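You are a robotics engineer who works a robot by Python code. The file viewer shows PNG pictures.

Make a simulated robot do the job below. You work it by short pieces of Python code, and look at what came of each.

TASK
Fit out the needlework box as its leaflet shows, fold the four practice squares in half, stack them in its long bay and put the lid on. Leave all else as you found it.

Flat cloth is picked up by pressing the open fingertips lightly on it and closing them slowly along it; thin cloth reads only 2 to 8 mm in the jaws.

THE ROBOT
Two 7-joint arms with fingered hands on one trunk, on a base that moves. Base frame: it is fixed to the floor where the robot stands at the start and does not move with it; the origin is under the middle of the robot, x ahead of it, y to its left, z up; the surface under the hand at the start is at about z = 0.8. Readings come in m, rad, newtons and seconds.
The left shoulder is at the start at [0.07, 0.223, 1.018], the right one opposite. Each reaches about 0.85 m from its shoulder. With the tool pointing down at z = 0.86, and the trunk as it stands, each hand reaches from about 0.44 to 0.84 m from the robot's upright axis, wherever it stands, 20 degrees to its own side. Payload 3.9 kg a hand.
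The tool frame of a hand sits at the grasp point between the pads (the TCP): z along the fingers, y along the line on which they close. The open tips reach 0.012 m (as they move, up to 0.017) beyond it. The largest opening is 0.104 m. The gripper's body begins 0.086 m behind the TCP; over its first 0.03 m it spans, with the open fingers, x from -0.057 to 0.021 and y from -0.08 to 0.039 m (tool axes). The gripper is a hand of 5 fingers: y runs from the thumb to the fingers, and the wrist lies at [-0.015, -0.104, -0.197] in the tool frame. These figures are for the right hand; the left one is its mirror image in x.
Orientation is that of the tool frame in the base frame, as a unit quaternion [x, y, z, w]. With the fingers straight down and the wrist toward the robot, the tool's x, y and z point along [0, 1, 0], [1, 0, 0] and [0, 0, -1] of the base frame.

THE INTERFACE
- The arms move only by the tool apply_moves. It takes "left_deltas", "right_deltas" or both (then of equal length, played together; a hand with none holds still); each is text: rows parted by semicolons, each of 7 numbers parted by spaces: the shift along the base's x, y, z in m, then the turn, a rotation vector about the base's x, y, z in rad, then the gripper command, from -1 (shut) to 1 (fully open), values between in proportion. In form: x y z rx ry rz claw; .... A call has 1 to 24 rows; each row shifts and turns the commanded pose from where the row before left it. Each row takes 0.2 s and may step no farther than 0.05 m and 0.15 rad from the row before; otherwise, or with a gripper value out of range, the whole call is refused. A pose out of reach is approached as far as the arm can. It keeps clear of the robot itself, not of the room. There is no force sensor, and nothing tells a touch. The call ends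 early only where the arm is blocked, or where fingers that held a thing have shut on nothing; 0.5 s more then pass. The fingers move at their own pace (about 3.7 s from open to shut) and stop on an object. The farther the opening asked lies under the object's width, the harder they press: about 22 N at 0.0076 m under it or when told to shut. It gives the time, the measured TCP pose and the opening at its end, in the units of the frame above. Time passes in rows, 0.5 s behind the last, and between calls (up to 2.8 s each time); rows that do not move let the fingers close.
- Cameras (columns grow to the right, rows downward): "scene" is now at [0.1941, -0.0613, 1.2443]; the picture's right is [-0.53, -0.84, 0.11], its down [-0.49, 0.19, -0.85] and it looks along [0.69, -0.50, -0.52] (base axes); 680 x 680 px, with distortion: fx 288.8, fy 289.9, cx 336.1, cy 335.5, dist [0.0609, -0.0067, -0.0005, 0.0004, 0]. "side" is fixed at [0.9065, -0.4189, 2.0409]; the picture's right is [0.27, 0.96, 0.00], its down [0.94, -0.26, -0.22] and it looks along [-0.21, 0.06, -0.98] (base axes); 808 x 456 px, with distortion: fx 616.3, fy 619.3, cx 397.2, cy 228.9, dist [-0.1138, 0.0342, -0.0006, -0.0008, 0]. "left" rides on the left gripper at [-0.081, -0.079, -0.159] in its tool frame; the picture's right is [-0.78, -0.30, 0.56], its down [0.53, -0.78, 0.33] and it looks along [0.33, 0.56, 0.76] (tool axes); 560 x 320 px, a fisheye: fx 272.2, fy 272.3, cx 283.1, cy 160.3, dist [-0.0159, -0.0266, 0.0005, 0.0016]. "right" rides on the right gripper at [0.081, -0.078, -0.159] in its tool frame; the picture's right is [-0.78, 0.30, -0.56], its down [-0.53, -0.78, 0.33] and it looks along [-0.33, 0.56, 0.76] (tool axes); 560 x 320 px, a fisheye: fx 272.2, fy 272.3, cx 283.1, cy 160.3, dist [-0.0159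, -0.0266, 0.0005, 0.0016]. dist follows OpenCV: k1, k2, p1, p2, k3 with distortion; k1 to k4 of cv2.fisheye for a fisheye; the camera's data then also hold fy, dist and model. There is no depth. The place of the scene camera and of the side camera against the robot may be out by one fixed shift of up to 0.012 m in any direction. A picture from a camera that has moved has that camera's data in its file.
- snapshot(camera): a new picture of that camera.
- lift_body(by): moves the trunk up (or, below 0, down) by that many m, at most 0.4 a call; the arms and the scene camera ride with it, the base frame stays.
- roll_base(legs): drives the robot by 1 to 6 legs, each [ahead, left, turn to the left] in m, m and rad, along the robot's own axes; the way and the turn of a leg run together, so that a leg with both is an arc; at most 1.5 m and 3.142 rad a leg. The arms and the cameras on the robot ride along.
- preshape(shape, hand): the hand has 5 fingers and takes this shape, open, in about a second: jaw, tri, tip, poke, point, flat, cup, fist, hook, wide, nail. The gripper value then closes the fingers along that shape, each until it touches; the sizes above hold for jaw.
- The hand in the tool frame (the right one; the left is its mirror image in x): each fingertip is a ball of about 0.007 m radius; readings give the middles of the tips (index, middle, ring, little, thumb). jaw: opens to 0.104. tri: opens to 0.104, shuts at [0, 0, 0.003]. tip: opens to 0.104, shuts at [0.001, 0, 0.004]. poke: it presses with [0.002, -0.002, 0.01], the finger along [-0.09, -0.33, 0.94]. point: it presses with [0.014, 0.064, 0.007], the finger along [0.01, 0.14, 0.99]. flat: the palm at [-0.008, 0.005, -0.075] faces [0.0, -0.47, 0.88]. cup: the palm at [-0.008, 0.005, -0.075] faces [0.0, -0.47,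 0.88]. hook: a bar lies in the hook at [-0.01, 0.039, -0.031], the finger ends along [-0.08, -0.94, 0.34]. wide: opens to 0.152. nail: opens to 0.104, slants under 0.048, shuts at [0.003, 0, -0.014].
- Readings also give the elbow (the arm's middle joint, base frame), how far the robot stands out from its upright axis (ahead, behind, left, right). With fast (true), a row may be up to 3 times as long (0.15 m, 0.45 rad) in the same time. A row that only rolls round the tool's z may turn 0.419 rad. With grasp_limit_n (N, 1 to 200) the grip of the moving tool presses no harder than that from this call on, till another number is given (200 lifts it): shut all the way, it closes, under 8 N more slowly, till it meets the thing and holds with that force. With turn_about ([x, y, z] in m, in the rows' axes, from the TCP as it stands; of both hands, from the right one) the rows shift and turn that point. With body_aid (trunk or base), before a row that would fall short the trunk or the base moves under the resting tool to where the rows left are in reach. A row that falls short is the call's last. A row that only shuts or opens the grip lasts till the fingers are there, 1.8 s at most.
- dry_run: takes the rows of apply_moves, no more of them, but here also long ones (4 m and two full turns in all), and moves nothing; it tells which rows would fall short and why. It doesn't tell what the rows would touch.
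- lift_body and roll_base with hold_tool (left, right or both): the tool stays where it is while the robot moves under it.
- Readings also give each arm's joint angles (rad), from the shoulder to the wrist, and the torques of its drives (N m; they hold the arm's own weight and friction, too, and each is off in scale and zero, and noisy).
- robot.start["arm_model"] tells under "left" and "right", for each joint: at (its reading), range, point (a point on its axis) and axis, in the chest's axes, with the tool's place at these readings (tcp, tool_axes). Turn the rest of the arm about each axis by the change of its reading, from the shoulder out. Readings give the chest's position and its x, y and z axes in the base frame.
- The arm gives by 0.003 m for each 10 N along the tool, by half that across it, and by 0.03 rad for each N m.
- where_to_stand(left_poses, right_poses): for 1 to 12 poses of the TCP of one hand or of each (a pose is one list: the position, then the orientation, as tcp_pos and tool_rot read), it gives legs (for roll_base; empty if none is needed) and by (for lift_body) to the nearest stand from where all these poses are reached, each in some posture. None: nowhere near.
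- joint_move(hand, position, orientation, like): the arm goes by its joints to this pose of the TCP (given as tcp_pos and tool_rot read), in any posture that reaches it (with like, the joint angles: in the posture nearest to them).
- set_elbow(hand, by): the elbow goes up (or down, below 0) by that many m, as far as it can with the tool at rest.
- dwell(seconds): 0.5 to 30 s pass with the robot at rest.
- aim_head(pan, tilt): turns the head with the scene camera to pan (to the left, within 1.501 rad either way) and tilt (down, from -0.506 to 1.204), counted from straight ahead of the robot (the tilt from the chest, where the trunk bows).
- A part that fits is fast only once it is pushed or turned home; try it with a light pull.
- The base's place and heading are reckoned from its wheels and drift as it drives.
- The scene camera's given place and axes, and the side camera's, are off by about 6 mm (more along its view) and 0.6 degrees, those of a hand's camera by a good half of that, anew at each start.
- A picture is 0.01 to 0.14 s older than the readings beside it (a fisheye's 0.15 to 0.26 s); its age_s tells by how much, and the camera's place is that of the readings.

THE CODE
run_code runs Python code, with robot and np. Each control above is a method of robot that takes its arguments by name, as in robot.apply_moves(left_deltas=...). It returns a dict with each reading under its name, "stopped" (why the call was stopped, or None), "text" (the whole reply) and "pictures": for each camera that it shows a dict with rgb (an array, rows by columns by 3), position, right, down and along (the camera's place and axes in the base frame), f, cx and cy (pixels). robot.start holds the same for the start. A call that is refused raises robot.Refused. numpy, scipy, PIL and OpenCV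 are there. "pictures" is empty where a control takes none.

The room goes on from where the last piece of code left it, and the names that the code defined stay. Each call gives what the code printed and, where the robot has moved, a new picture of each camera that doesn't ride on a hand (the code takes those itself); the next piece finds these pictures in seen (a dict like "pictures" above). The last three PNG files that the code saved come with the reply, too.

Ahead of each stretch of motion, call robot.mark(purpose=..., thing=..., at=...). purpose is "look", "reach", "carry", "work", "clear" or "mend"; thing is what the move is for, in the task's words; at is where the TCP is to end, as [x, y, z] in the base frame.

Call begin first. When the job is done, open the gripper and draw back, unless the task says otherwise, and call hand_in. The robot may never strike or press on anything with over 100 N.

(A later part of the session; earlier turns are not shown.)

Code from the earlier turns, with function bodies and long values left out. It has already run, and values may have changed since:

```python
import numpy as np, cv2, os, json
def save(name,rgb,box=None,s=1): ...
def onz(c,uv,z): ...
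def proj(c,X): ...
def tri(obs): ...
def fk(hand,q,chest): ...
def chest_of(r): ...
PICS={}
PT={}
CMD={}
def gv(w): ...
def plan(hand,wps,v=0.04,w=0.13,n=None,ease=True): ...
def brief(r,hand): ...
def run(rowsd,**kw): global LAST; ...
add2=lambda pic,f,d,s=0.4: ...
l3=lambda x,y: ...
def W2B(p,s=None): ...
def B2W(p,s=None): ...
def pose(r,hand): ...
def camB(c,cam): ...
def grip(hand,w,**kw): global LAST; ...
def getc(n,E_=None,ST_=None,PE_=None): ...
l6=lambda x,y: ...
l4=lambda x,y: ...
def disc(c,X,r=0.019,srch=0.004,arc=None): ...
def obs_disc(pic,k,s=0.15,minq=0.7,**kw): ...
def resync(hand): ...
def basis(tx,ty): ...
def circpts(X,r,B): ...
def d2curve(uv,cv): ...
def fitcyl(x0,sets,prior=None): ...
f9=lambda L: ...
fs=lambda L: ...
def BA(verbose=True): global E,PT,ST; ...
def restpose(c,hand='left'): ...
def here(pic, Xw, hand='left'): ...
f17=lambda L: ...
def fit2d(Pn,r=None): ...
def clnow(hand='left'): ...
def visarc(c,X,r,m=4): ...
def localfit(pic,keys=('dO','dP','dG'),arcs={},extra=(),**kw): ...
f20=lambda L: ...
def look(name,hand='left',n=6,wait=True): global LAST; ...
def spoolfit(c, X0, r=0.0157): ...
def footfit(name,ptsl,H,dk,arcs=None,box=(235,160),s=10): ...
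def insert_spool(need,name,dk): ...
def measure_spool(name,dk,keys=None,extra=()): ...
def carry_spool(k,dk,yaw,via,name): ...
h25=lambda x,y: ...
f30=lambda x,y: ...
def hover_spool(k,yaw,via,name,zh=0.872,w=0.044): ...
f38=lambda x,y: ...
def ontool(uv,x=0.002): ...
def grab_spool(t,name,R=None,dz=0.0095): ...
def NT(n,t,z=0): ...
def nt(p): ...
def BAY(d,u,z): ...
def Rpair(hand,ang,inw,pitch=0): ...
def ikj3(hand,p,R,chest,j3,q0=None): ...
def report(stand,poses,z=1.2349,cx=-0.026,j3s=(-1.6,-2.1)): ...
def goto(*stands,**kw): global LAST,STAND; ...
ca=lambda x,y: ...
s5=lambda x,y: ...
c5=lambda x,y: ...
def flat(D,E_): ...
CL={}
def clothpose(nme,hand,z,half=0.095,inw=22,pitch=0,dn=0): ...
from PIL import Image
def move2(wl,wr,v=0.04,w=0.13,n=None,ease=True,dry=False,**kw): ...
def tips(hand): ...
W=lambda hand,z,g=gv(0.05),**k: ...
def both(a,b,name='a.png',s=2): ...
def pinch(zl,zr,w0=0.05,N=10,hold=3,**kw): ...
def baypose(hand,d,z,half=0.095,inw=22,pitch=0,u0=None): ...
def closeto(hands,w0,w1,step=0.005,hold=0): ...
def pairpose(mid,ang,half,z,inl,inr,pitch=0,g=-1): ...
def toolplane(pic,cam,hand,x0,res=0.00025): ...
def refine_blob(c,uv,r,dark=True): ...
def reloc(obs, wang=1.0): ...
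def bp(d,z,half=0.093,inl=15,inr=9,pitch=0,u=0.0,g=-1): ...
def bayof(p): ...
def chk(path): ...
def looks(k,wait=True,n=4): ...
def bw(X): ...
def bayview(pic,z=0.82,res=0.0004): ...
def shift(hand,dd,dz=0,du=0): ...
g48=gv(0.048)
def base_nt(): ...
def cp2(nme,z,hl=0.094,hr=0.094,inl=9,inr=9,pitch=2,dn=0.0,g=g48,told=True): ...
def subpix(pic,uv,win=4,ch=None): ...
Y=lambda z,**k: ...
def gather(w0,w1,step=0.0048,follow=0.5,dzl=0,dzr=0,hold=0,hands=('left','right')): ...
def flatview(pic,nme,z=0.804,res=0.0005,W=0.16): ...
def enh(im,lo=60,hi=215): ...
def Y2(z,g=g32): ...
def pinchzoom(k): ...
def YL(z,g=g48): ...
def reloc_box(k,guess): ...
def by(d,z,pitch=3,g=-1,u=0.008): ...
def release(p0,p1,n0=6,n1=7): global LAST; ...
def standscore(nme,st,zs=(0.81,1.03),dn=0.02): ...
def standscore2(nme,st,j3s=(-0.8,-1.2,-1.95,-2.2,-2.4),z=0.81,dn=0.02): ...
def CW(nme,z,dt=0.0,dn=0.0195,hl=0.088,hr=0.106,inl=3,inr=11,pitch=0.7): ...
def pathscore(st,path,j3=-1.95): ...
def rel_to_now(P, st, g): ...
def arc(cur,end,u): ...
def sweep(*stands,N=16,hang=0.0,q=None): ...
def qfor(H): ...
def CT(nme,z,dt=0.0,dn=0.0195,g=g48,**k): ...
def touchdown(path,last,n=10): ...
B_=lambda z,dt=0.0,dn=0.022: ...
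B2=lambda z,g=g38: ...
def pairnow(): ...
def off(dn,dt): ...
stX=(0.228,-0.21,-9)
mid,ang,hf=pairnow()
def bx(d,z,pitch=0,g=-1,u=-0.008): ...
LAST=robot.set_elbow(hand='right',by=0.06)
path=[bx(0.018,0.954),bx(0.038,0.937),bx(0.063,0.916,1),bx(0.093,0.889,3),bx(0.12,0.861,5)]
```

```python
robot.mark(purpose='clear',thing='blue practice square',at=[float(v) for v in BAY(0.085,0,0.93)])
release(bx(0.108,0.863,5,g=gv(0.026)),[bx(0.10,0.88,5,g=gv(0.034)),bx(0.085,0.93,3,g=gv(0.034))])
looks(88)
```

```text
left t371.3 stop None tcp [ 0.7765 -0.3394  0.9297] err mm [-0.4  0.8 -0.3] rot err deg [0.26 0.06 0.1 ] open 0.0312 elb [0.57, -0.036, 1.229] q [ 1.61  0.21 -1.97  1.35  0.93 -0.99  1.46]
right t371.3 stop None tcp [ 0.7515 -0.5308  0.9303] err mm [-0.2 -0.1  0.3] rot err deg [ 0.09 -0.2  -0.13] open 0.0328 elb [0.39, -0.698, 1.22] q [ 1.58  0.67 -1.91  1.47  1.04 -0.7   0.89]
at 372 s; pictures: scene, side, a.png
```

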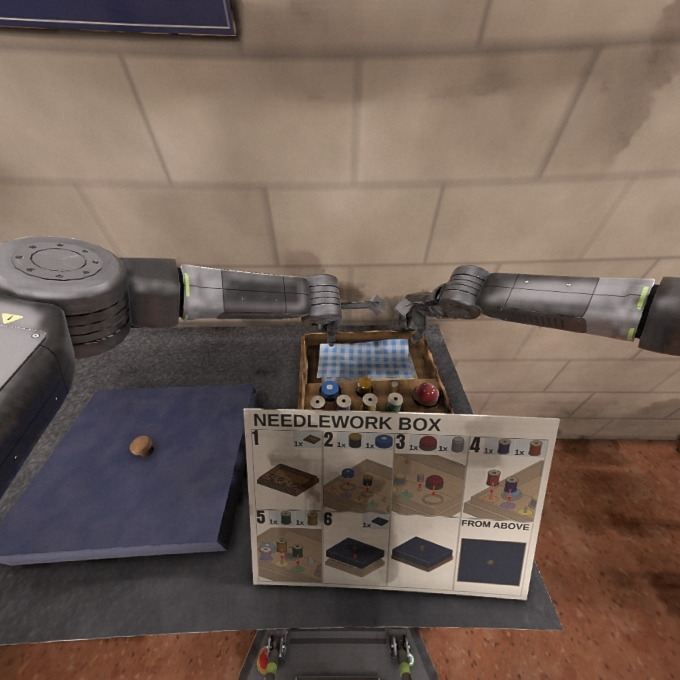

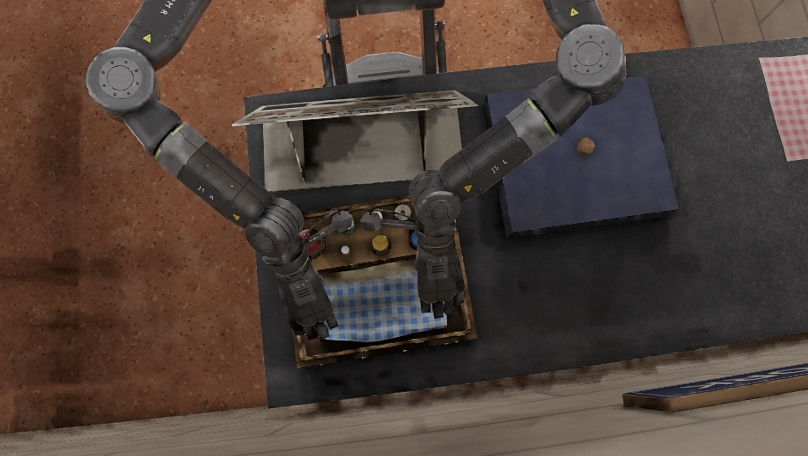

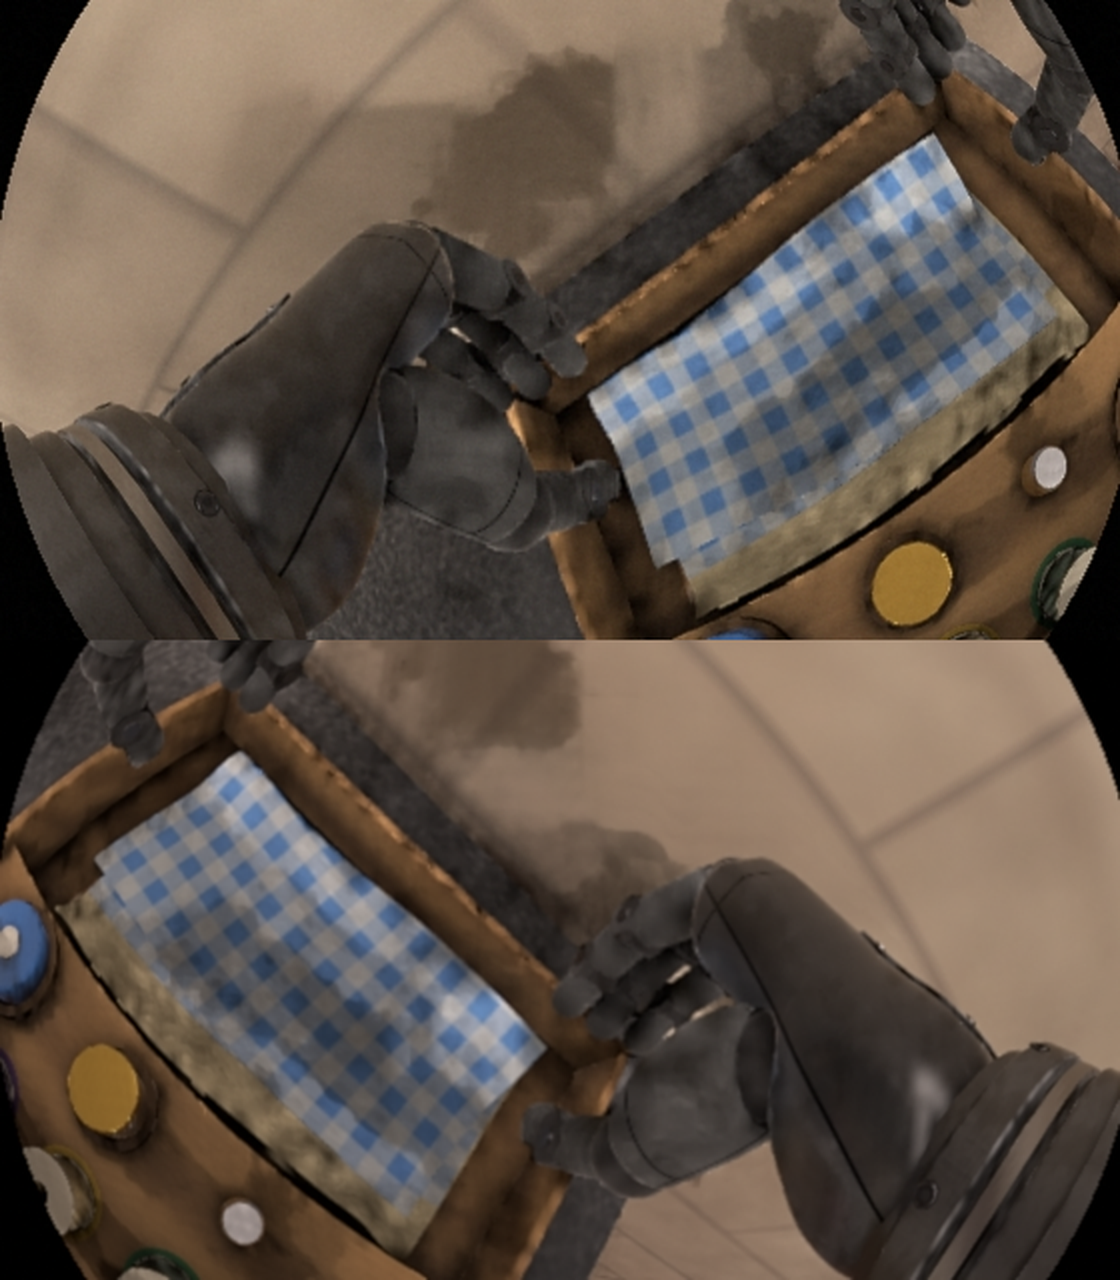

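```python
import inspect
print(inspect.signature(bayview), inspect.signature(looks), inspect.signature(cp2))
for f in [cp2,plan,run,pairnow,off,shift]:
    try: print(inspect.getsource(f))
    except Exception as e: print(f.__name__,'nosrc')
a=bayview('L88',0.835); b=bayview('R88',0.835)
print(a.shape)
Image.fromarray(np.vstack([a,b])).save('b.png')
```

```text
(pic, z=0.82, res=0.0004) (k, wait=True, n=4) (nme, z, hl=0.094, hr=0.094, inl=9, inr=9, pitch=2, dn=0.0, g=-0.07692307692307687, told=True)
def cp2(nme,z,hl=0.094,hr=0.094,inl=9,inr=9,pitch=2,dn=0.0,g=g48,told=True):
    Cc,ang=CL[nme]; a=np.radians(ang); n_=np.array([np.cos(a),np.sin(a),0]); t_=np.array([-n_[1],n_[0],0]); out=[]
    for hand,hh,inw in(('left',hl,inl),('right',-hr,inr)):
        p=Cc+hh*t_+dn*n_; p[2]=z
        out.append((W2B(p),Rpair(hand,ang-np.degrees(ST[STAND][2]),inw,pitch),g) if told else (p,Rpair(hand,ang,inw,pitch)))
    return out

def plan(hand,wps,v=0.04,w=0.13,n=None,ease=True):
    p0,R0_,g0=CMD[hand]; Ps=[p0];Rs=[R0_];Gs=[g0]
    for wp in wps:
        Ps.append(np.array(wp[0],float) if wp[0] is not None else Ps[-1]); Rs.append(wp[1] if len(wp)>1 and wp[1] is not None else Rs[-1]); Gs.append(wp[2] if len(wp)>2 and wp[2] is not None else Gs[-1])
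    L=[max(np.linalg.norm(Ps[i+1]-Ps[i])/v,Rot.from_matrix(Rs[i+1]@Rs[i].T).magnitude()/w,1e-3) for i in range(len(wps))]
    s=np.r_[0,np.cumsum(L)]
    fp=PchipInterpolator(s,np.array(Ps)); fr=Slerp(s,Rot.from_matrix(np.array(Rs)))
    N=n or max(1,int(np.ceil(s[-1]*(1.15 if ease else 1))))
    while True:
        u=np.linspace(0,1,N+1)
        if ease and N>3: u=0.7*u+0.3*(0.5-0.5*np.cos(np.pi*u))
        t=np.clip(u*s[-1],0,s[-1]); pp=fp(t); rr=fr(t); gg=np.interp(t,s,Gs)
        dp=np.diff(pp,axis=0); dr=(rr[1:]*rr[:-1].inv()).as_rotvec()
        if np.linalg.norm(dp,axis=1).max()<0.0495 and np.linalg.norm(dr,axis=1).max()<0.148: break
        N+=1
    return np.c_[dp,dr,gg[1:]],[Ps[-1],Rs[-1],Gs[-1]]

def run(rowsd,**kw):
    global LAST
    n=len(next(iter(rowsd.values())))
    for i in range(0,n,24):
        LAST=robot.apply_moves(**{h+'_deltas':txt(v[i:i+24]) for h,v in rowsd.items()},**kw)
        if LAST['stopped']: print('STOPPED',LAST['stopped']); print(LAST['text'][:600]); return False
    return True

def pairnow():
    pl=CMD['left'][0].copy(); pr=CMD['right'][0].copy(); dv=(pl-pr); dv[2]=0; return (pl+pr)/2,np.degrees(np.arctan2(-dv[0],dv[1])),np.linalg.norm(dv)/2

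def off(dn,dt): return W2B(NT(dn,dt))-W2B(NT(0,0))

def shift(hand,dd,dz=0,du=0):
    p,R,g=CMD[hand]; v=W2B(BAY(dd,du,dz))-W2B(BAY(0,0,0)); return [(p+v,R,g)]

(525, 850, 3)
at 372 s; pictures: b.png
```

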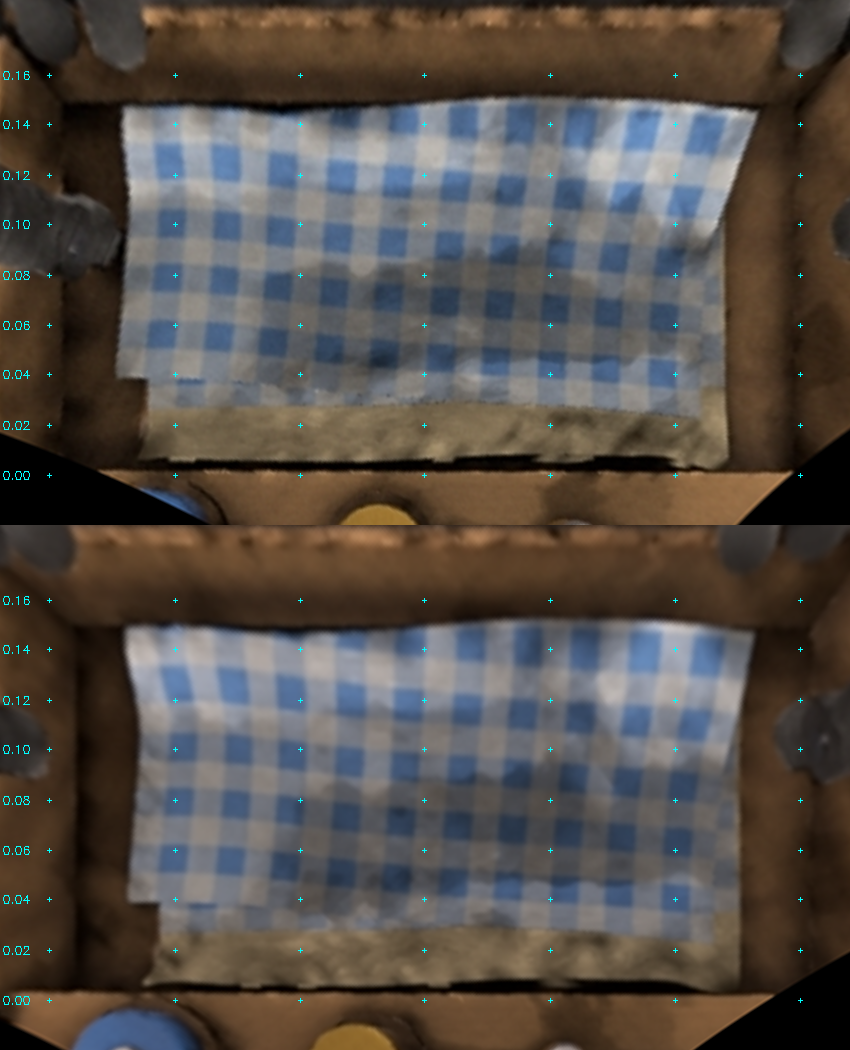

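```python
def bv2w(px,z=0.835,res=0.0004):
    # bayview pixel -> world point on plane z ; marks: d=0.16 at row 75, u=0 at col 425
    d=0.16-(px[1]-75)*res; u=(425-px[0])*res; return BAY(d,u,z)
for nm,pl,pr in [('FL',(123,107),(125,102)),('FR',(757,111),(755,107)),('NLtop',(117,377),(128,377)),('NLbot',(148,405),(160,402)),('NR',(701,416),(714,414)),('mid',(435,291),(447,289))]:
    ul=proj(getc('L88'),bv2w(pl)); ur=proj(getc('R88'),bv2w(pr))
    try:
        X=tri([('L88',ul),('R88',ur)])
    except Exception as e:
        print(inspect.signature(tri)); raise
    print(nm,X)
print(CL['pink'],[ (k,np.round(nt(PT[k]),4)) for k in ['pkFL','pkFR','pkNL','pkNR']])
print([ (k,np.round(nt(PT[k]),4)) for k in ['lidFL','lidFR','lidNL','lidNR']])
print(base_nt())
```

```text
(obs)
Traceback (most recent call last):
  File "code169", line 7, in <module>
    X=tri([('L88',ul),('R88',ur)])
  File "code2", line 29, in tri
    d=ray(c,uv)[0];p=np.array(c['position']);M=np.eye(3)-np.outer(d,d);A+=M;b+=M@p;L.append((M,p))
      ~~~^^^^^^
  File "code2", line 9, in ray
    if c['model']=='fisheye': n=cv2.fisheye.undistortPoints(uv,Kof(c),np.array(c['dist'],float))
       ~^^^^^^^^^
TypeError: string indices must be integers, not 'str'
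at 372 s; pictures: none, as the robot has not moved
```

```python
for nm,pl,pr in [('FL',(123,107),(125,102)),('FR',(757,111),(755,107)),('NLtop',(117,377),(128,377)),('NLbot',(148,405),(160,402)),('NR',(701,416),(714,414)),('mid',(435,291),(447,289))]:
    ul=proj(getc('L88'),bv2w(pl)); ur=proj(getc('R88'),bv2w(pr))
    X=tri([(getc('L88'),ul),(getc('R88'),ur)])
    print(nm,X)
print(CL['pink'],[ (k,np.round(nt(PT[k]),4)) for k in ['pkFL','pkFR','pkNL','pkNR']])
print([ (k,np.round(nt(PT[k]),4)) for k in ['lidFL','lidFR','lidNL','lidNR']])
print(base_nt())
```

```text
FL (array([ 0.8581, -0.3021,  0.8305]), [0.0009, 0.0009])
FR (array([ 0.8218, -0.5518,  0.8413]), [0.0006, 0.0006])
NLtop (array([ 0.7526, -0.2802,  0.813 ]), [0.0003, 0.0003])
NLbot (array([ 0.7399, -0.292 ,  0.8117]), [0.001, 0.001])
NR (array([ 0.7087, -0.5333,  0.8087]), [0.0008, 0.0008])
mid (array([ 0.7758, -0.4222,  0.811 ]), [0.0008, 0.0008])
(array([0.6164, 0.6653, 0.807 ]), np.float64(-8.75731398772976)) [('pkFL', array([0.6382, 0.8722, 0.807 ])), ('pkFR', array([0.6363, 0.623 , 0.807 ])), ('pkNL', array([0.3888, 0.8735, 0.807 ])), ('pkNR', array([0.387 , 0.6243, 0.807 ]))]
[('lidFL', array([0.7236, 0.3152, 0.8691])), ('lidFR', array([ 0.7269, -0.0258,  0.869 ])), ('lidNL', array([0.4322, 0.3126, 0.8692])), ('lidNR', array([ 0.4362, -0.0285,  0.8691]))]
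[ 0.2321 -0.2098 -9.4143]
at 372 s; pictures: none, as the robot has not moved
```

```python
kw=dict(hl=0.09,hr=0.10,inl=4,inr=11,pitch=0.7)
path=[CW('pink',0.95,-0.085,dn=0.045,**kw),CW('pink',0.81,0,dn=0.02,**kw),CW('pink',0.9,-0.02,dn=0.05,**kw),CW('pink',1.04,-0.09,dn=0.08,**kw)]
for st in [(-0.065,0.47,7),(-0.04,0.47,7),(-0.02,0.45,10),(-0.05,0.5,5),(-0.08,0.52,0),(0.0,0.40,15)]:
    pathscore(st,path)
print(CL['blue'], nt(CL['blue'][0]))
```

```text
(-0.065, 0.47, 7)  | z0.95 elb 0.855 dL 0.576 dR 0.530 j2R 0.30 | z0.81 elb 0.855 dL 0.609 dR 0.597 j2R -0.05 | z0.90 elb 0.852 dL 0.604 dR 0.580 j2R 0.06 | z1.04 elb 0.816 dL 0.604 dR 0.550 j2R 0.28
(-0.04, 0.47, 7)  | z0.95 elb 0.878 dL 0.552 dR 0.509 j2R 0.32 | z0.81 elb 0.886 dL 0.587 dR 0.580 j2R -0.01 | z0.90 elb 0.883 dL 0.581 dR 0.560 j2R 0.09 | z1.04 elb 0.847 dL 0.579 dR 0.528 j2R 0.31
(-0.02, 0.45, 10)  | z0.95 elb 0.870 dL 0.547 dR 0.492 j2R 0.35 | z0.81 elb 0.875 dL 0.587 dR 0.569 j2R 0.02 | z0.90 elb 0.873 dL 0.579 dR 0.547 j2R 0.13 | z1.04 elb 0.841 dL 0.574 dR 0.510 j2R 0.35
(-0.05, 0.5, 5)  | z0.95 elb 0.895 dL 0.550 dR 0.509 j2R 0.35 | z0.81 elb 0.910 dL 0.581 dR 0.576 j2R 0.03 | z0.90 elb 0.905 dL 0.575 dR 0.558 j2R 0.13 | z1.04 elb 0.864 dL 0.578 dR 0.531 j2R 0.34
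(-0.08, 0.52, 0)  | z0.95 elb 0.899 dL 0.559 dR 0.546 j2R 0.24 | z0.81 elb 0.915 dL 0.585 dR 0.604 j2R -0.10 | z0.90 elb 0.909 dL 0.581 dR 0.590 j2R -0.00 | z1.04 elb 0.865 dL 0.587 dR 0.569 j2R 0.20
(0.0, 0.4, 15)  | z0.95 elb 0.830 dL 0.560 dR 0.490 j2R 0.33 | z0.81 elb 0.819 dL 0.606 dR 0.575 j2R -0.02 | z0.90 elb 0.822 dL 0.597 dR 0.550 j2R 0.10 | z1.04 elb 0.799 dL 0.585 dR 0.505 j2R 0.34
(array([0.9106, 0.6222, 0.8069]), np.float64(-8.957339575068652)) [0.81   0.7485 0.8069]
at 372 s; pictures: none, as the robot has not moved
```

```python
stP=(-0.065,0.47,7)
H=rel_to_now(CW('pink',0.955,-0.085,dn=0.045,**kw),stP,g48)
print([np.round(nt(B2W(h[0])),3) for h in H], [np.round(nt(B2W(CMD[h][0])),3) for h in('left','right')])
chk([H])
qq=qfor(H)
for way in [[stP],[(0.2,0.1,-2),stP],[(0.215,0.05,-3),stP],[(0.17,0.15,0),stP]]:
    print(way); sweep(*way,q=qq)
move2([H[0]],[H[1]],dry=True)
```

```text
[array([ 0.909, -0.114,  0.955]), array([ 0.854, -0.296,  0.955])] [array([ 0.828, -0.211,  0.93 ]), array([ 0.835, -0.403,  0.93 ])]
left ['e0.000 c0.168'] [ 1.63  0.32 -1.97  0.98  1.56 -0.66  0.43]
right ['e0.000 c0.108'] [ 1.64  0.31 -1.91  1.3   1.04 -1.02  1.32]
[(-0.065, 0.47, 7)]
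min: left-leaf 0.168 wall 0.040 back wall 0.045 right-leaf 0.085; -max base n -0.232
[(0.2, 0.1, -2), (-0.065, 0.47, 7)]
min: left-leaf 0.168 wall 0.040 back wall 0.045 right-leaf 0.109; -max base n -0.232
[(0.215, 0.05, -3), (-0.065, 0.47, 7)]
min: left-leaf 0.168 wall 0.040 back wall 0.045 right-leaf 0.106; -max base n -0.232
[(0.17, 0.15, 0), (-0.065, 0.47, 7)]
min: left-leaf 0.168 wall 0.040 back wall 0.045 right-leaf 0.106; -max base n -0.232
4 every row is in reach
left fingertips at the last pose, as now bent (base frame): [[0.891, -0.275, 0.951], [0.899, -0.26, 0.951], [0.908, -0.247, 0.955], [0.917, -0.234, 0.967], [0.851, -0.245, 0.952]]
right fingertips at the last pose, as now bent (base frame): [[0.813, -0.43, 0.951], [0.808, -0.446, 0.951], [0.804, -0.461, 0.955], [0.802, -0.477, 0.967], [0.764, -0.422, 0.952]]
at 372 s; pictures: scene, side
```

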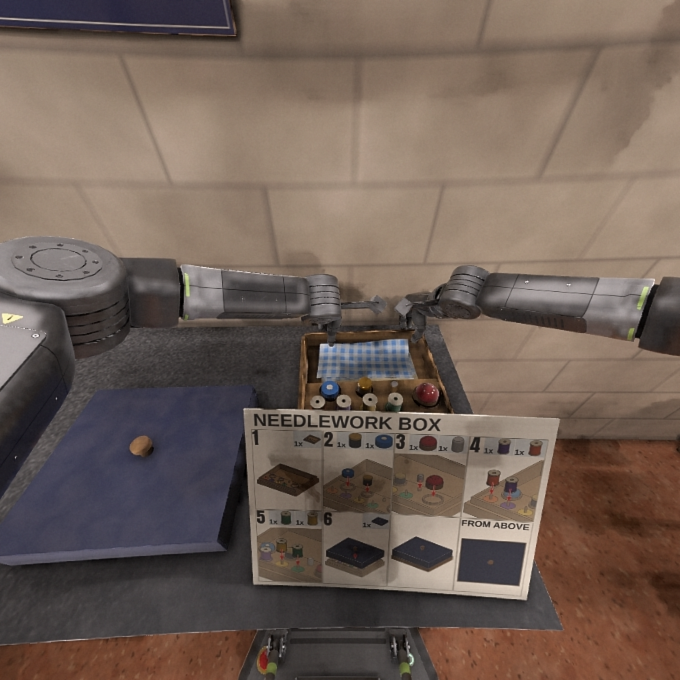

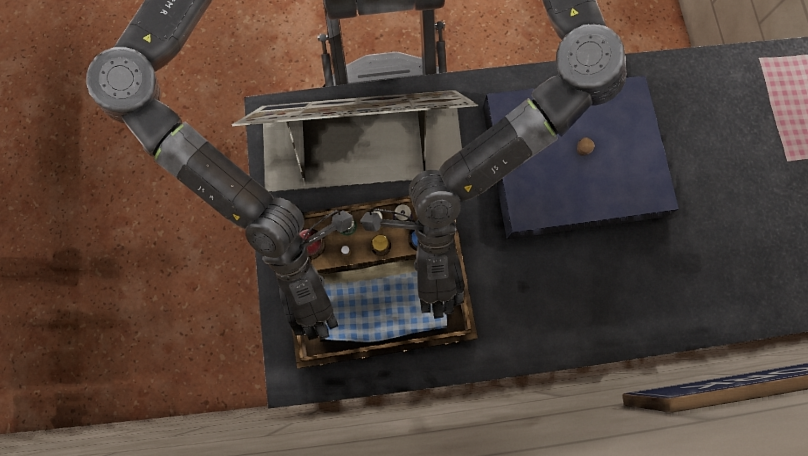

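```python
robot.mark(purpose='reach',thing='pink practice square',at=[float(v) for v in W2B(np.r_[CL['pink'][0][:2],0.81])])
move2([H[0]],[H[1]],n=6)
goto(stP)
looks(89)
```

```text
left t373.7 stop None tcp [ 0.8728 -0.2578  0.9549] err mm [-0.   1.1 -0.1] rot err deg [-0.27  0.03  0.  ] open 0.0464 elb [0.567, 0.008, 1.221] q [ 1.56  0.34 -1.85  0.98  1.46 -0.7   0.42]
right t373.7 stop None tcp [ 0.7884 -0.4281  0.9552] err mm [0.1 1.  0.2] rot err deg [ 0.2  -0.18 -0.11] open 0.0472 elb [0.456, -0.604, 1.227] q [ 1.58  0.32 -1.85  1.29  0.99 -1.04  1.31]
legs [[-0.2103, 0.7141, 0.2865]] stop None t 378.0 at n,t [-0.0673  0.464 ] 6.513905379388 stand 8 [0.74, 0.34, 0.39, 0.38]
at 378 s; pictures: scene, side, a.png
```

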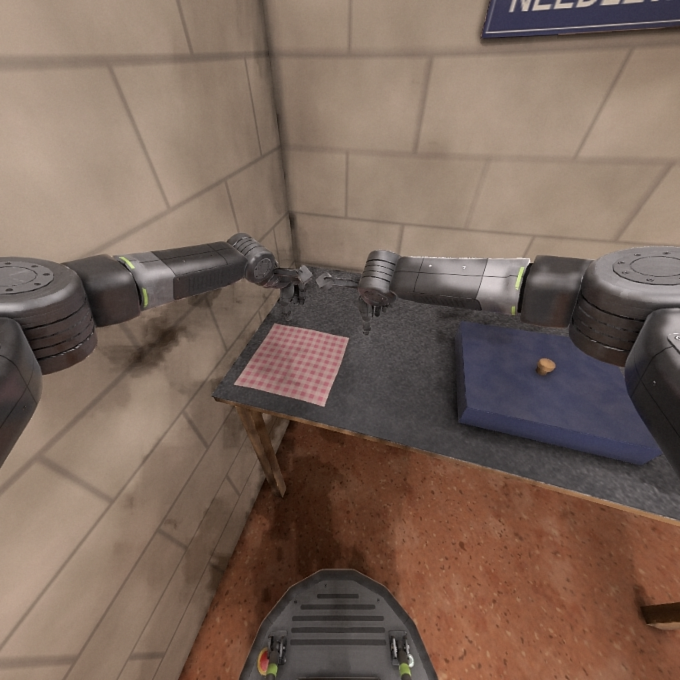

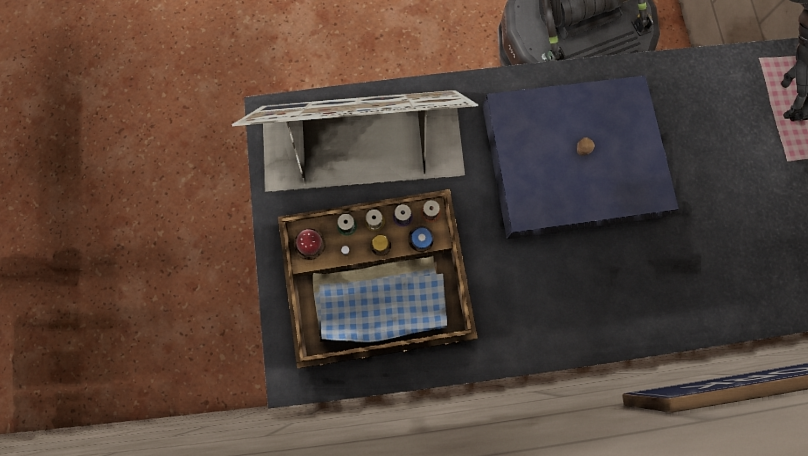

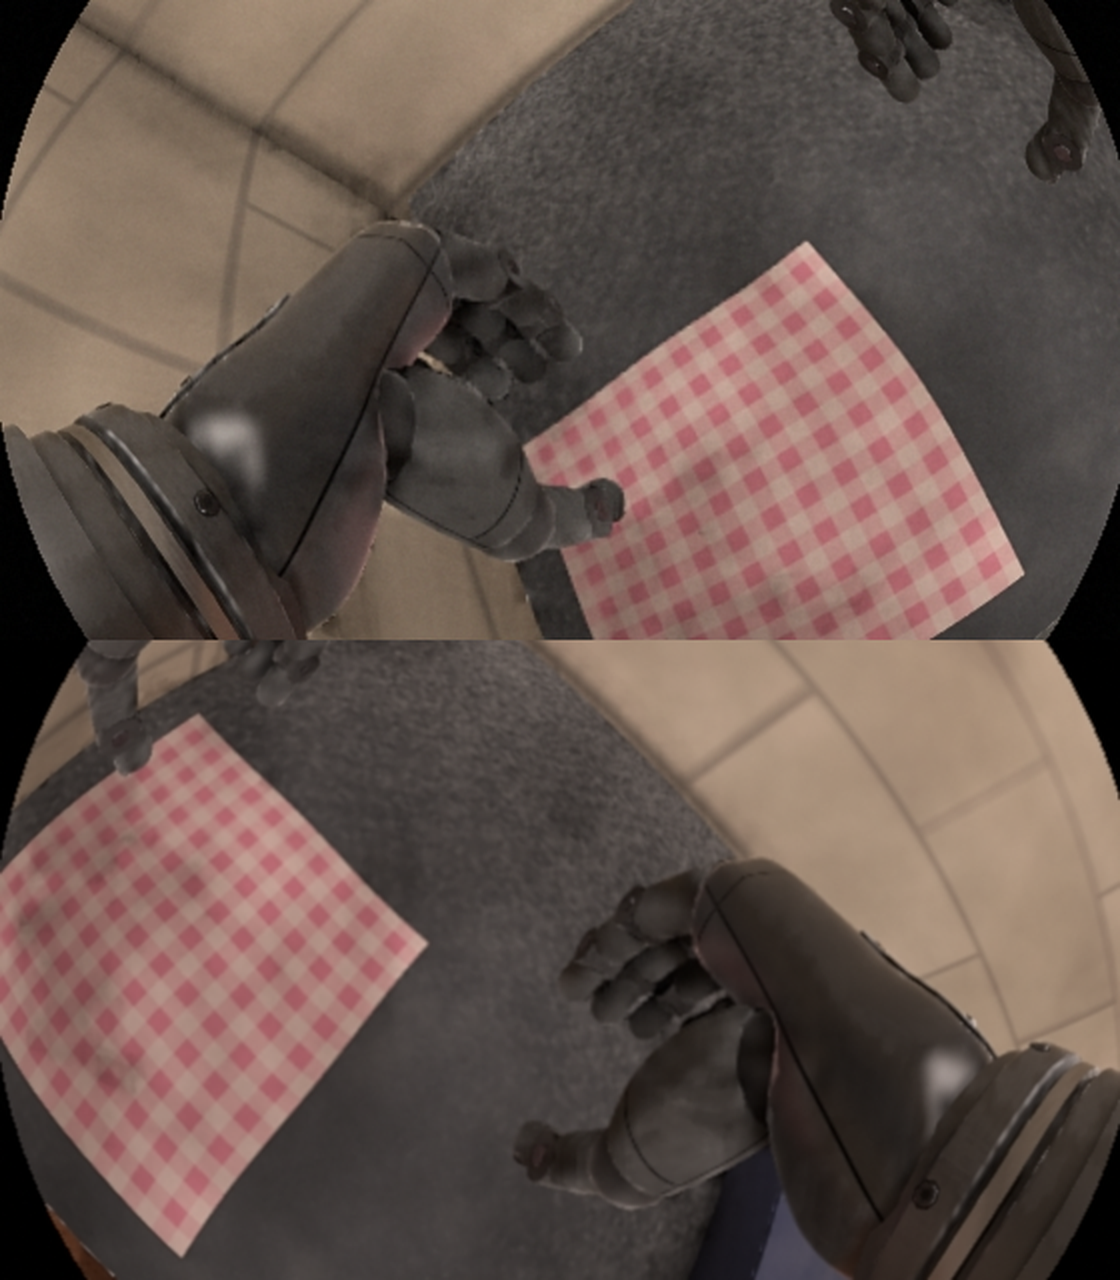

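```python
Z=lambda k:np.r_[PT[k][:2],0.804]
ob=[]
for pn,items in {'L89':{'pkFR':(403,120.5),'pkNR':(512,287)},'R89':{'pkFL':(99,37),'pkFR':(214,151.5),'pkNR':(92,308.5)},'C89':{'pkFL':(274,323),'pkFR':(349,337),'pkNL':(235,384),'pkNR':(324,405)}}.items():
    for k,uv in items.items():
        u=subpix(pn,uv,3); print(pn,k,np.round(u,1),np.round(proj(getc(pn),Z(k)),1)); ob.append((pn,Z(k),u if np.linalg.norm(u-uv)<2.5 else np.array(uv)))
reloc(ob); print(base_nt())
for pn,X,u in ob: print(pn,np.round(nt(onz(getc(pn),u,0.804)).ravel()-nt(X),4))
Image.fromarray(np.hstack([flatview('L89','pink'),flatview('R89','pink')])).save('b.png')
print(LAST['left_joint angles'],LAST['right_joint angles'],nt(B2W(LAST['left_elbow'])) if 'left_elbow' in LAST else LAST.keys())
```

```text
L89 pkFR [402.7 119.8] [403.3 126.1]
L89 pkNR [511.9 286.4] [512.3 292.9]
R89 pkFL [98.8 36.3] [90.1 37.5]
R89 pkFR [213.7 151.3] [204.5 152.5]
R89 pkNR [ 90.4 308.4] [ 83.3 310.7]
C89 pkFL [274.3 322.5] [271.4 324.4]
C89 pkFR [348.7 337.5] [346.5 338.7]
C89 pkNL [233.2 384.1] [230.9 386.3]
C89 pkNR [323.7 406.4] [322.2 408. ]
stand 8 corr [-0.0015  0.0019  0.0108] -> [0.0031 0.0002 0.0324] res [ 0.7 -0.8  0.4 -1.2 -1.2  0.  -2.   0.4 -1.2 -0.6  0.3  0.1  0.5 -0.3
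  1.1 -0.8  0.9 -0.9]
[-0.0737  0.4627  7.1304]
L89 [-0.0003  0.0014  0.    ]
L89 [-0.0009  0.001   0.    ]
R89 [ 0.0015 -0.0012  0.    ]
R89 [ 0.0025 -0.0017  0.    ]
R89 [ 0.0005 -0.0014  0.    ]
C89 [0.    0.001 0.   ]
C89 [-0.0017  0.0012  0.    ]
C89 [-0.0032  0.0013  0.    ]
C89 [-0.0029  0.0013  0.    ]
[1.56, 0.344, -1.854, 0.979, 1.459, -0.693, 0.421] [1.58, 0.318, -1.847, 1.288, 0.986, -1.044, 1.312] [0.1589 0.8566 1.221 ]
at 378 s; pictures: b.png
```

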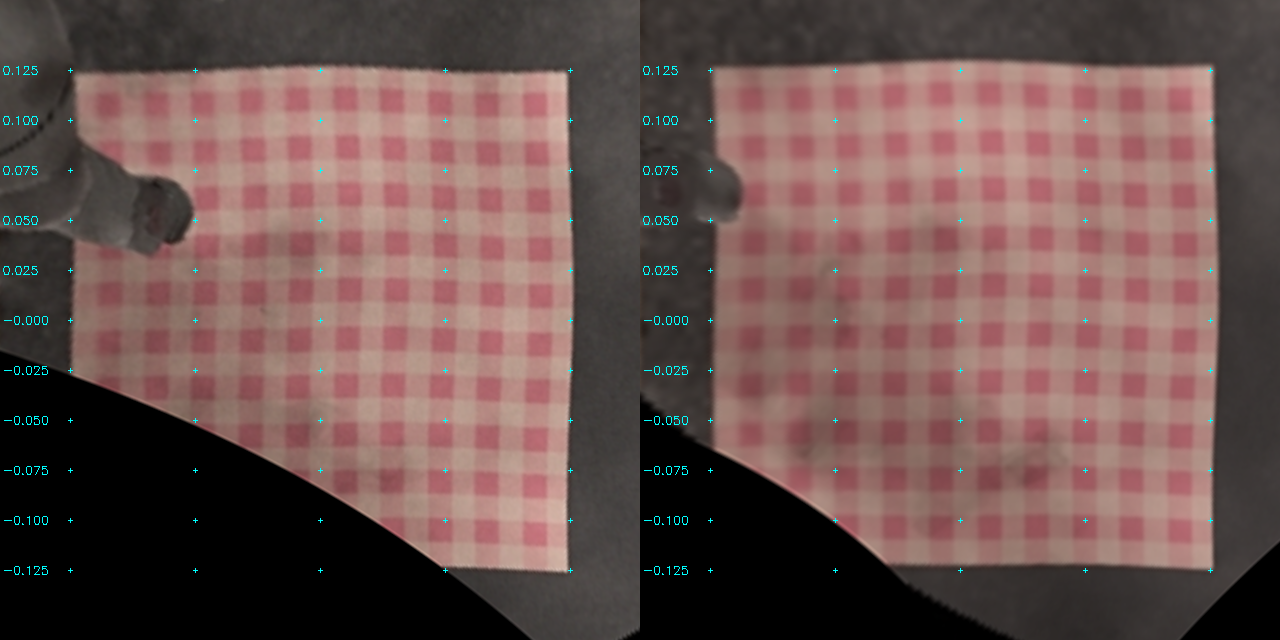

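```python
b=base_nt()
path=[CW('pink',0.9,-0.04,dn=0.03,**kw),CW('pink',0.81,0,dn=0.013,**kw),CW('pink',0.81,0,dn=0.03,**kw),CW('pink',1.04,-0.09,dn=0.08,**kw)]
for j3 in(-1.75,-1.85,-1.95): pathscore(tuple(b),path,j3)
P=CT('pink',0.8095,dn=0.013,**kw)
for hand,i in(('left',0),('right',1)):
    p,R,g=P[i]; T=B2W(p+R@tips(hand)[4]); F=B2W(p+R@tips(hand)[0]); print(hand,np.round(nt(T)-nt(CL['pink'][0]),4),np.round(nt(F)-nt(CL['pink'][0]),4))
```

```text
(np.float64(-0.07371409424410437), np.float64(0.462659994678796), np.float64(7.130396680063903))  | z0.90 elb 0.861 dL 0.591 dR 0.563 j2R 0.15 | z0.81 elb 0.846 dL 0.613 dR 0.602 j2R -0.06 | z0.81 elb 0.804 dL 0.628 dR 0.614 j2R -0.11 | z1.04 elb 0.799 dL 0.614 dR 0.561 j2R 0.27
(np.float64(-0.07371409424410437), np.float64(0.462659994678796), np.float64(7.130396680063903))  | z0.90 elb 0.860 dL 0.591 dR 0.563 j2R 0.14 | z0.81 elb 0.845 dL 0.613 dR 0.602 j2R -0.07 | z0.81 elb 0.804 dL 0.628 dR 0.614 j2R -0.12 | z1.04 elb 0.798 dL 0.614 dR 0.561 j2R 0.26
(np.float64(-0.07371409424410437), np.float64(0.462659994678796), np.float64(7.130396680063903))  | z0.90 elb 0.857 dL 0.591 dR 0.563 j2R 0.12 | z0.81 elb 0.844 dL 0.613 dR 0.602 j2R -0.08 | z0.81 elb 0.803 dL 0.628 dR 0.614 j2R -0.13 | z1.04 elb 0.795 dL 0.614 dR 0.561 j2R 0.24
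left [-0.0186  0.0935 -0.0007] [ 0.0448  0.0814 -0.0012]
right [-0.0191 -0.1056 -0.0014] [ 0.0414 -0.0887 -0.0015]
at 378 s; pictures: none, as the robot has not moved
```

```python
p,R,pts,_=fk('left',LAST['left_joint angles'],chest_of(LAST)); print(np.linalg.norm(pts[3]-pts[1]),np.linalg.norm(pts[5]-pts[3]))
W=[CT('pink',0.89,-0.035,dn=0.025,**kw),CT('pink',0.83,0,dn=0.013,**kw),CT('pink',0.8095,0,dn=0.013,**kw),CT('pink',0.8095,0,dn=0.028,**kw)]
move2([w[0] for w in W],[w[1] for w in W],dry=True,n=12)
for q4 in (0.2,0.4,0.6,0.8):
    q=np.array(LAST['left_joint angles']); q[3]=q4; p,R,pts,_=fk('left',q,chest_of(LAST)); print(q4,np.linalg.norm(pts[5]-pts[1]))
print(robot.start['arm_model']['left'])
```

```text
0.32825883225033825 0.3030240056497004
12 every row is in reach
left fingertips at the last pose, as now bent (base frame): [[0.707, 0.722, 0.806], [0.711, 0.739, 0.806], [0.715, 0.754, 0.81], [0.721, 0.769, 0.822], [0.647, 0.745, 0.806]]
right fingertips at the last pose, as now bent (base frame): [[0.674, 0.554, 0.806], [0.674, 0.537, 0.806], [0.675, 0.521, 0.81], [0.676, 0.505, 0.822], [0.611, 0.548, 0.806]]
0.2 0.6308713120241765
0.4 0.6254290090038477
0.6 0.6137472771410601
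0.8 0.5959435057821588
{'at': [2.19493, 0.14329, -1.44339, 1.63049, 1.34513, -1.67709, 1.46084], 'range': [[-1.15192, 2.96706], [-0.40143, 2.56563], [-2.56563, 2.56563], [0.03491, 2.51327], [-2.86234, 2.86234], [-2.00713, 2.00713], [-3.00197, 3.00197]], 'point': [[0.0398, 0.1554, -0.0028], [0.0398, 0.2249, -0.0029], [0.1187, 0.239, 0.054], [0.3036, 0.2523, 0.1905], [0.3189, 0.1584, 0.217], [0.3173, -0.0448, 0.2485], [0.3589, -0.0448, 0.2125]], 'axis': [[-0.0004, -1.0, 0.0018], [-0.585, 0.0017, 0.811], [-0.8028, -0.1435, -0.5787], [0.5949, -0.1275, -0.7936], [0.0078, 0.9882, -0.1529], [-0.6503, -0.1111, -0.7515], [-0.7562, -0.0001, 0.6543]], 'slides': [False, False, False, False, False, False, False], 'tcp': [0.4609, -0.0599, 0.0776], 'tool_axes': [[-0.001, 1.0, -0.0011], [0.9777, 0.0012, 0.2101], [0.2101, -0.0008, -0.9777]]}
at 378 s; pictures: scene, side
```

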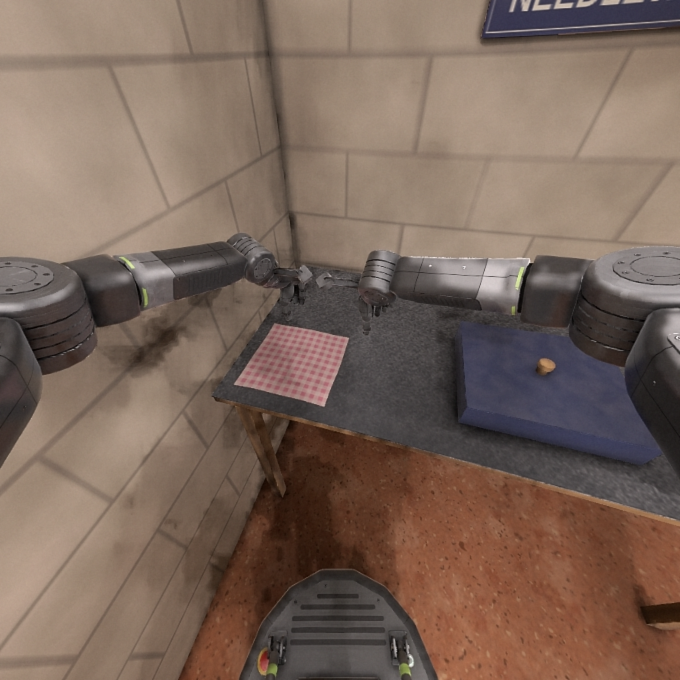

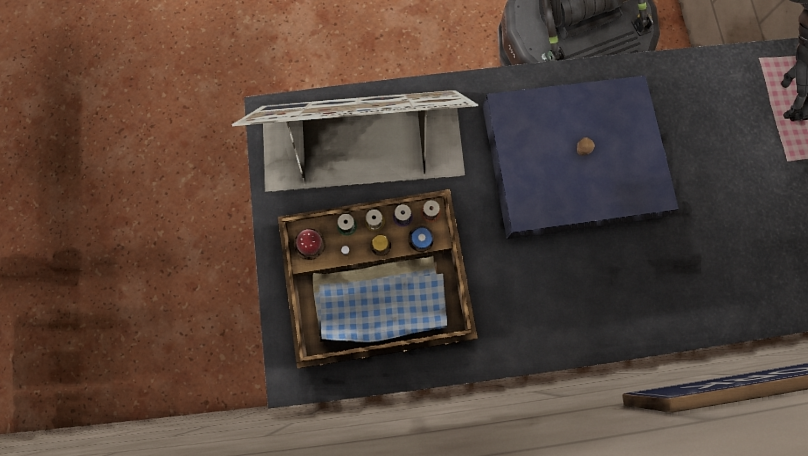

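```python
robot.mark(purpose='reach',thing='pink practice square',at=[float(v) for v in CT('pink',0.8095,dn=0.013,**kw)[0][0]])
touchdown([CT('pink',0.89,-0.035,dn=0.025,**kw),CT('pink',0.845,-0.003,dn=0.014,**kw),CT('pink',0.822,0,dn=0.013,**kw)],CT('pink',0.8095,dn=0.013,**kw),n=9)
looks(90)
Image.fromarray(np.hstack([flatview('L90','pink'),flatview('R90','pink')])).save('b.png')
```

```text
left t381.3 stop None tcp [0.6636 0.7388 0.812 ] err mm [-0.5  1.3  2.5] rot err deg [-0.3  -0.07  0.07] open 0.0472 elb [0.287, 0.8199, 1.127] q [ 1.24  0.35 -1.73  0.64  1.65 -0.5  -0.07]
   tip z [0.8084 0.8091 0.8087] [18.43, 0.73, 4.16, -0.3, 0.08, 0.5, -0.11]
right t381.3 stop None tcp [0.6286 0.5523 0.8123] err mm [-0.5  1.6  2.8] rot err deg [ 0.05 -0.04  0.1 ] open 0.0476 elb [0.345, 0.316, 1.119] q [ 1.23 -0.04 -1.77  0.78  0.76 -0.91  1.31]
   tip z [0.8084 0.8083 0.8084] [16.01, -1.66, 3.87, 0.59, -0.41, -0.03, -0.16]
at 382 s; pictures: scene, side, a.png, b.png
```

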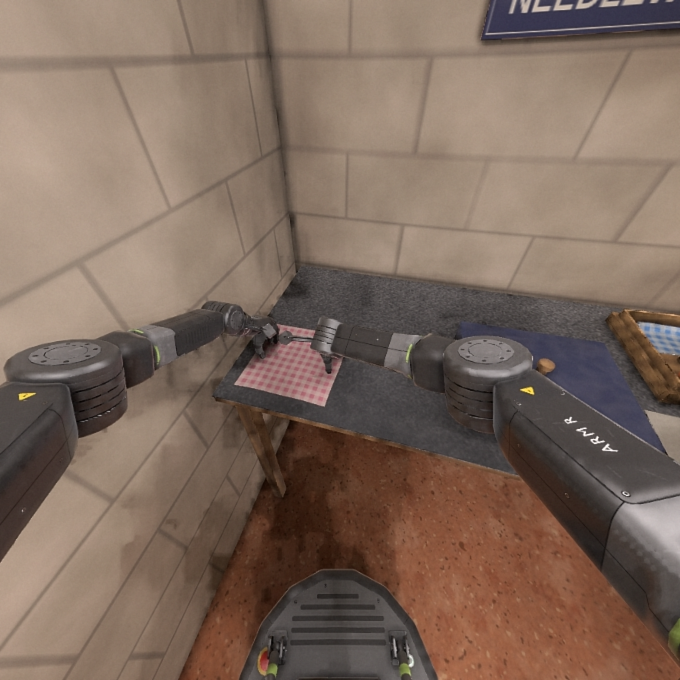

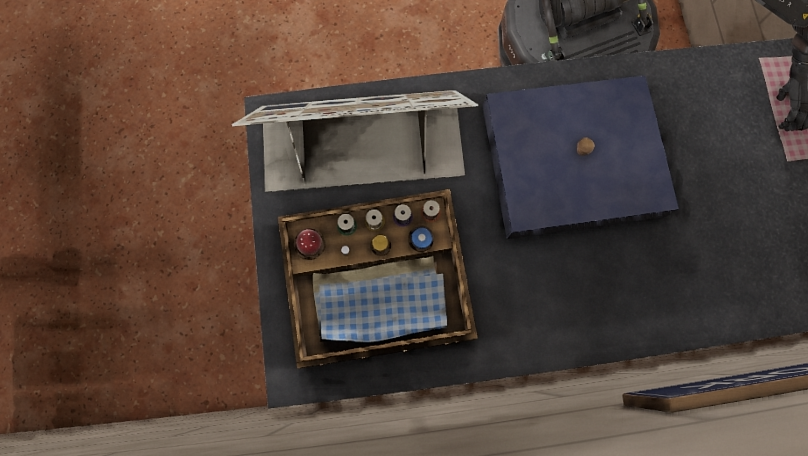

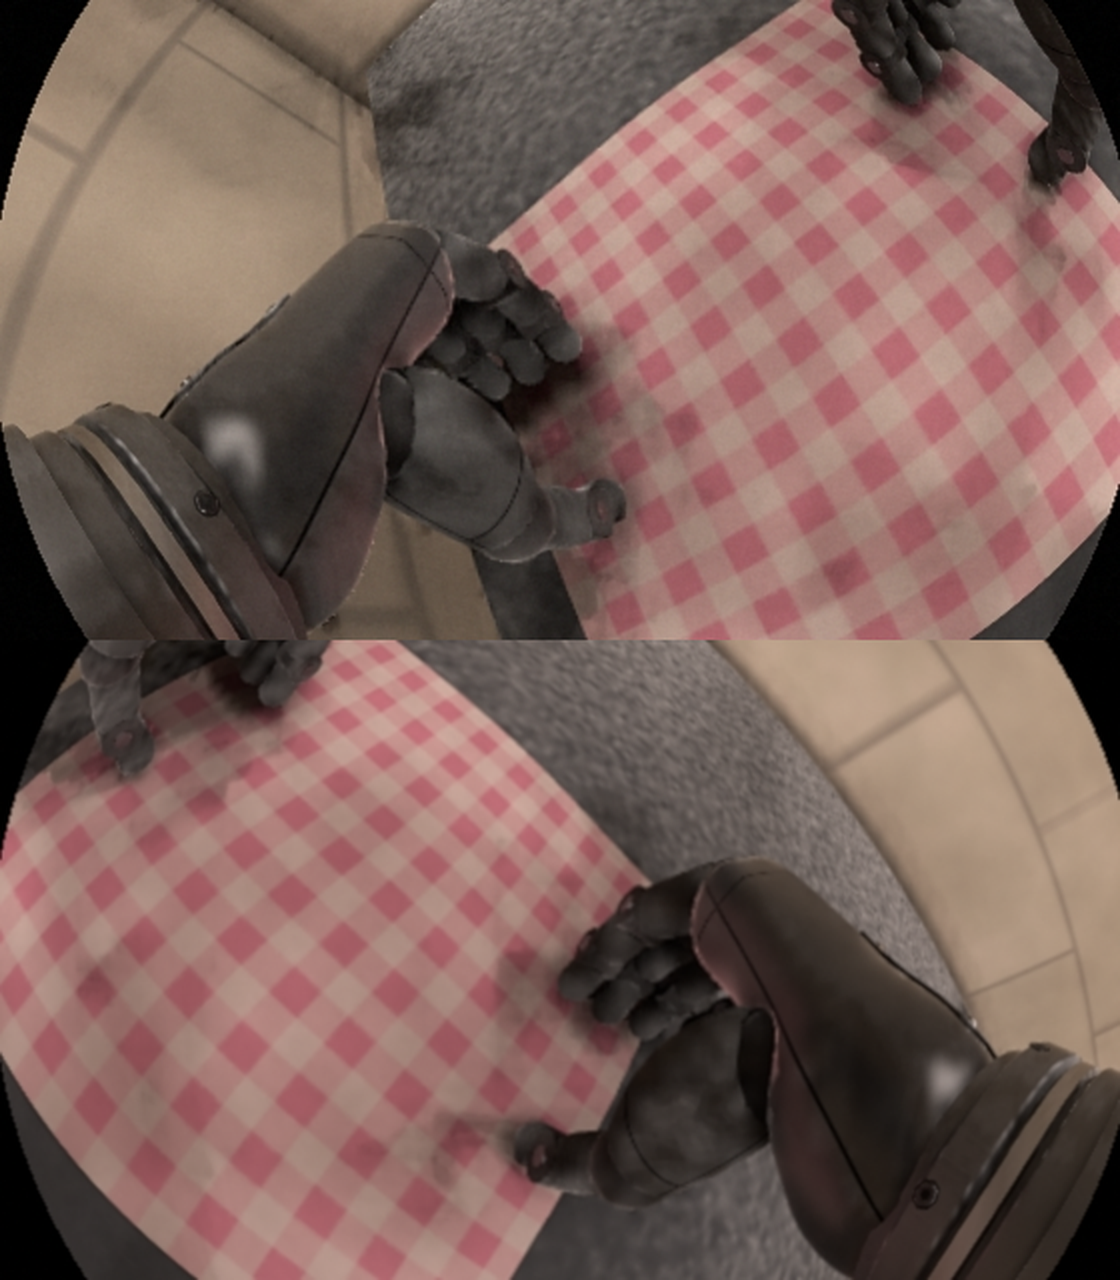

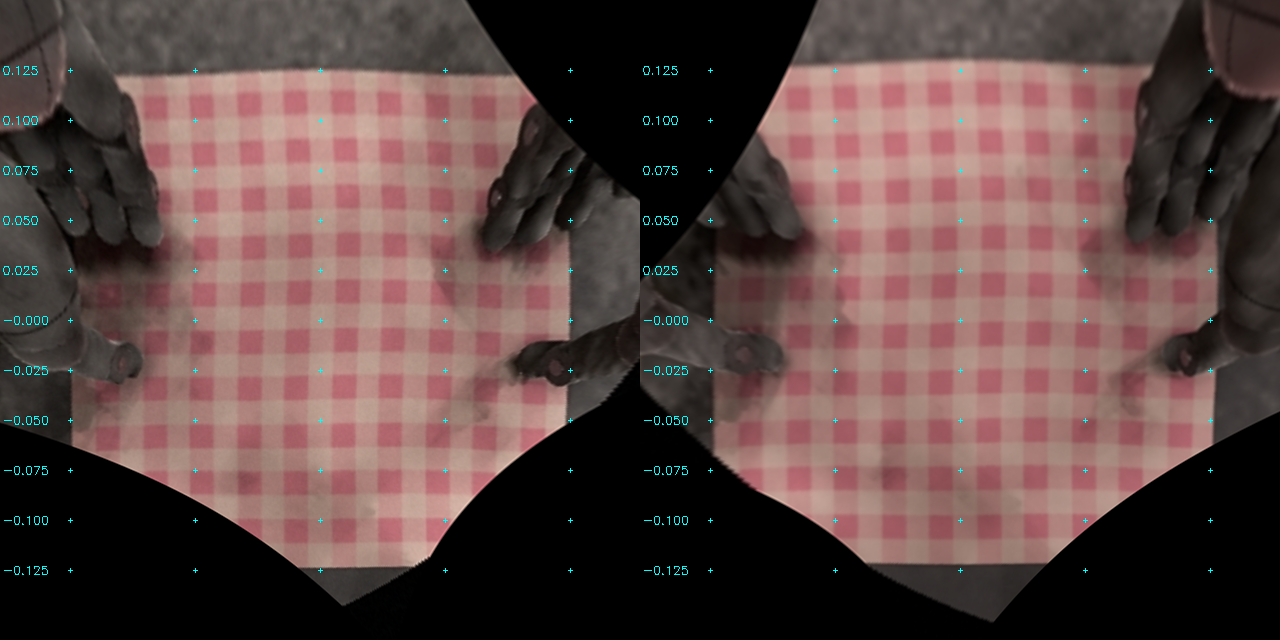

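```python
robot.mark(purpose='work',thing='pink practice square',at=[float(v) for v in CT('pink',0.8095,dn=0.024,**kw)[0][0]])
gather(0.048,0.024,follow=0.45)
looks(91); pinchzoom(91)
Image.fromarray(np.hstack([flatview('L91','pink'),flatview('R91','pink')])).save('b.png')
```

```text
left t383.5 stop None tcp [0.6736 0.7358 0.8114] err mm [-0.9  1.1  1.9] rot err deg [-0.3  -0.07  0.07] open 0.0256 elb [0.293, 0.801, 1.121] q [ 1.23  0.29 -1.68  0.52  1.7  -0.52 -0.18]
    [[-0.0056, 0.0175, 0.0037], [0.0113, 0.0185, 0.0031], [0.0, -0.021, 0.002]]
right t383.5 stop None tcp [0.6396 0.5527 0.811 ] err mm [-0.3  1.9  1.5] rot err deg [-0.03 -0.12  0.02] open 0.0156 elb [0.338, 0.326, 1.108] q [ 1.19 -0.07 -1.66  0.68  0.7  -0.9   1.22]
    [[0.0062, 0.0125, 0.003], [-0.0111, 0.0129, 0.0028], [0.0015, -0.0095, 0.0016]]
at 384 s; pictures: scene, side, a.png, c.png, b.png
```

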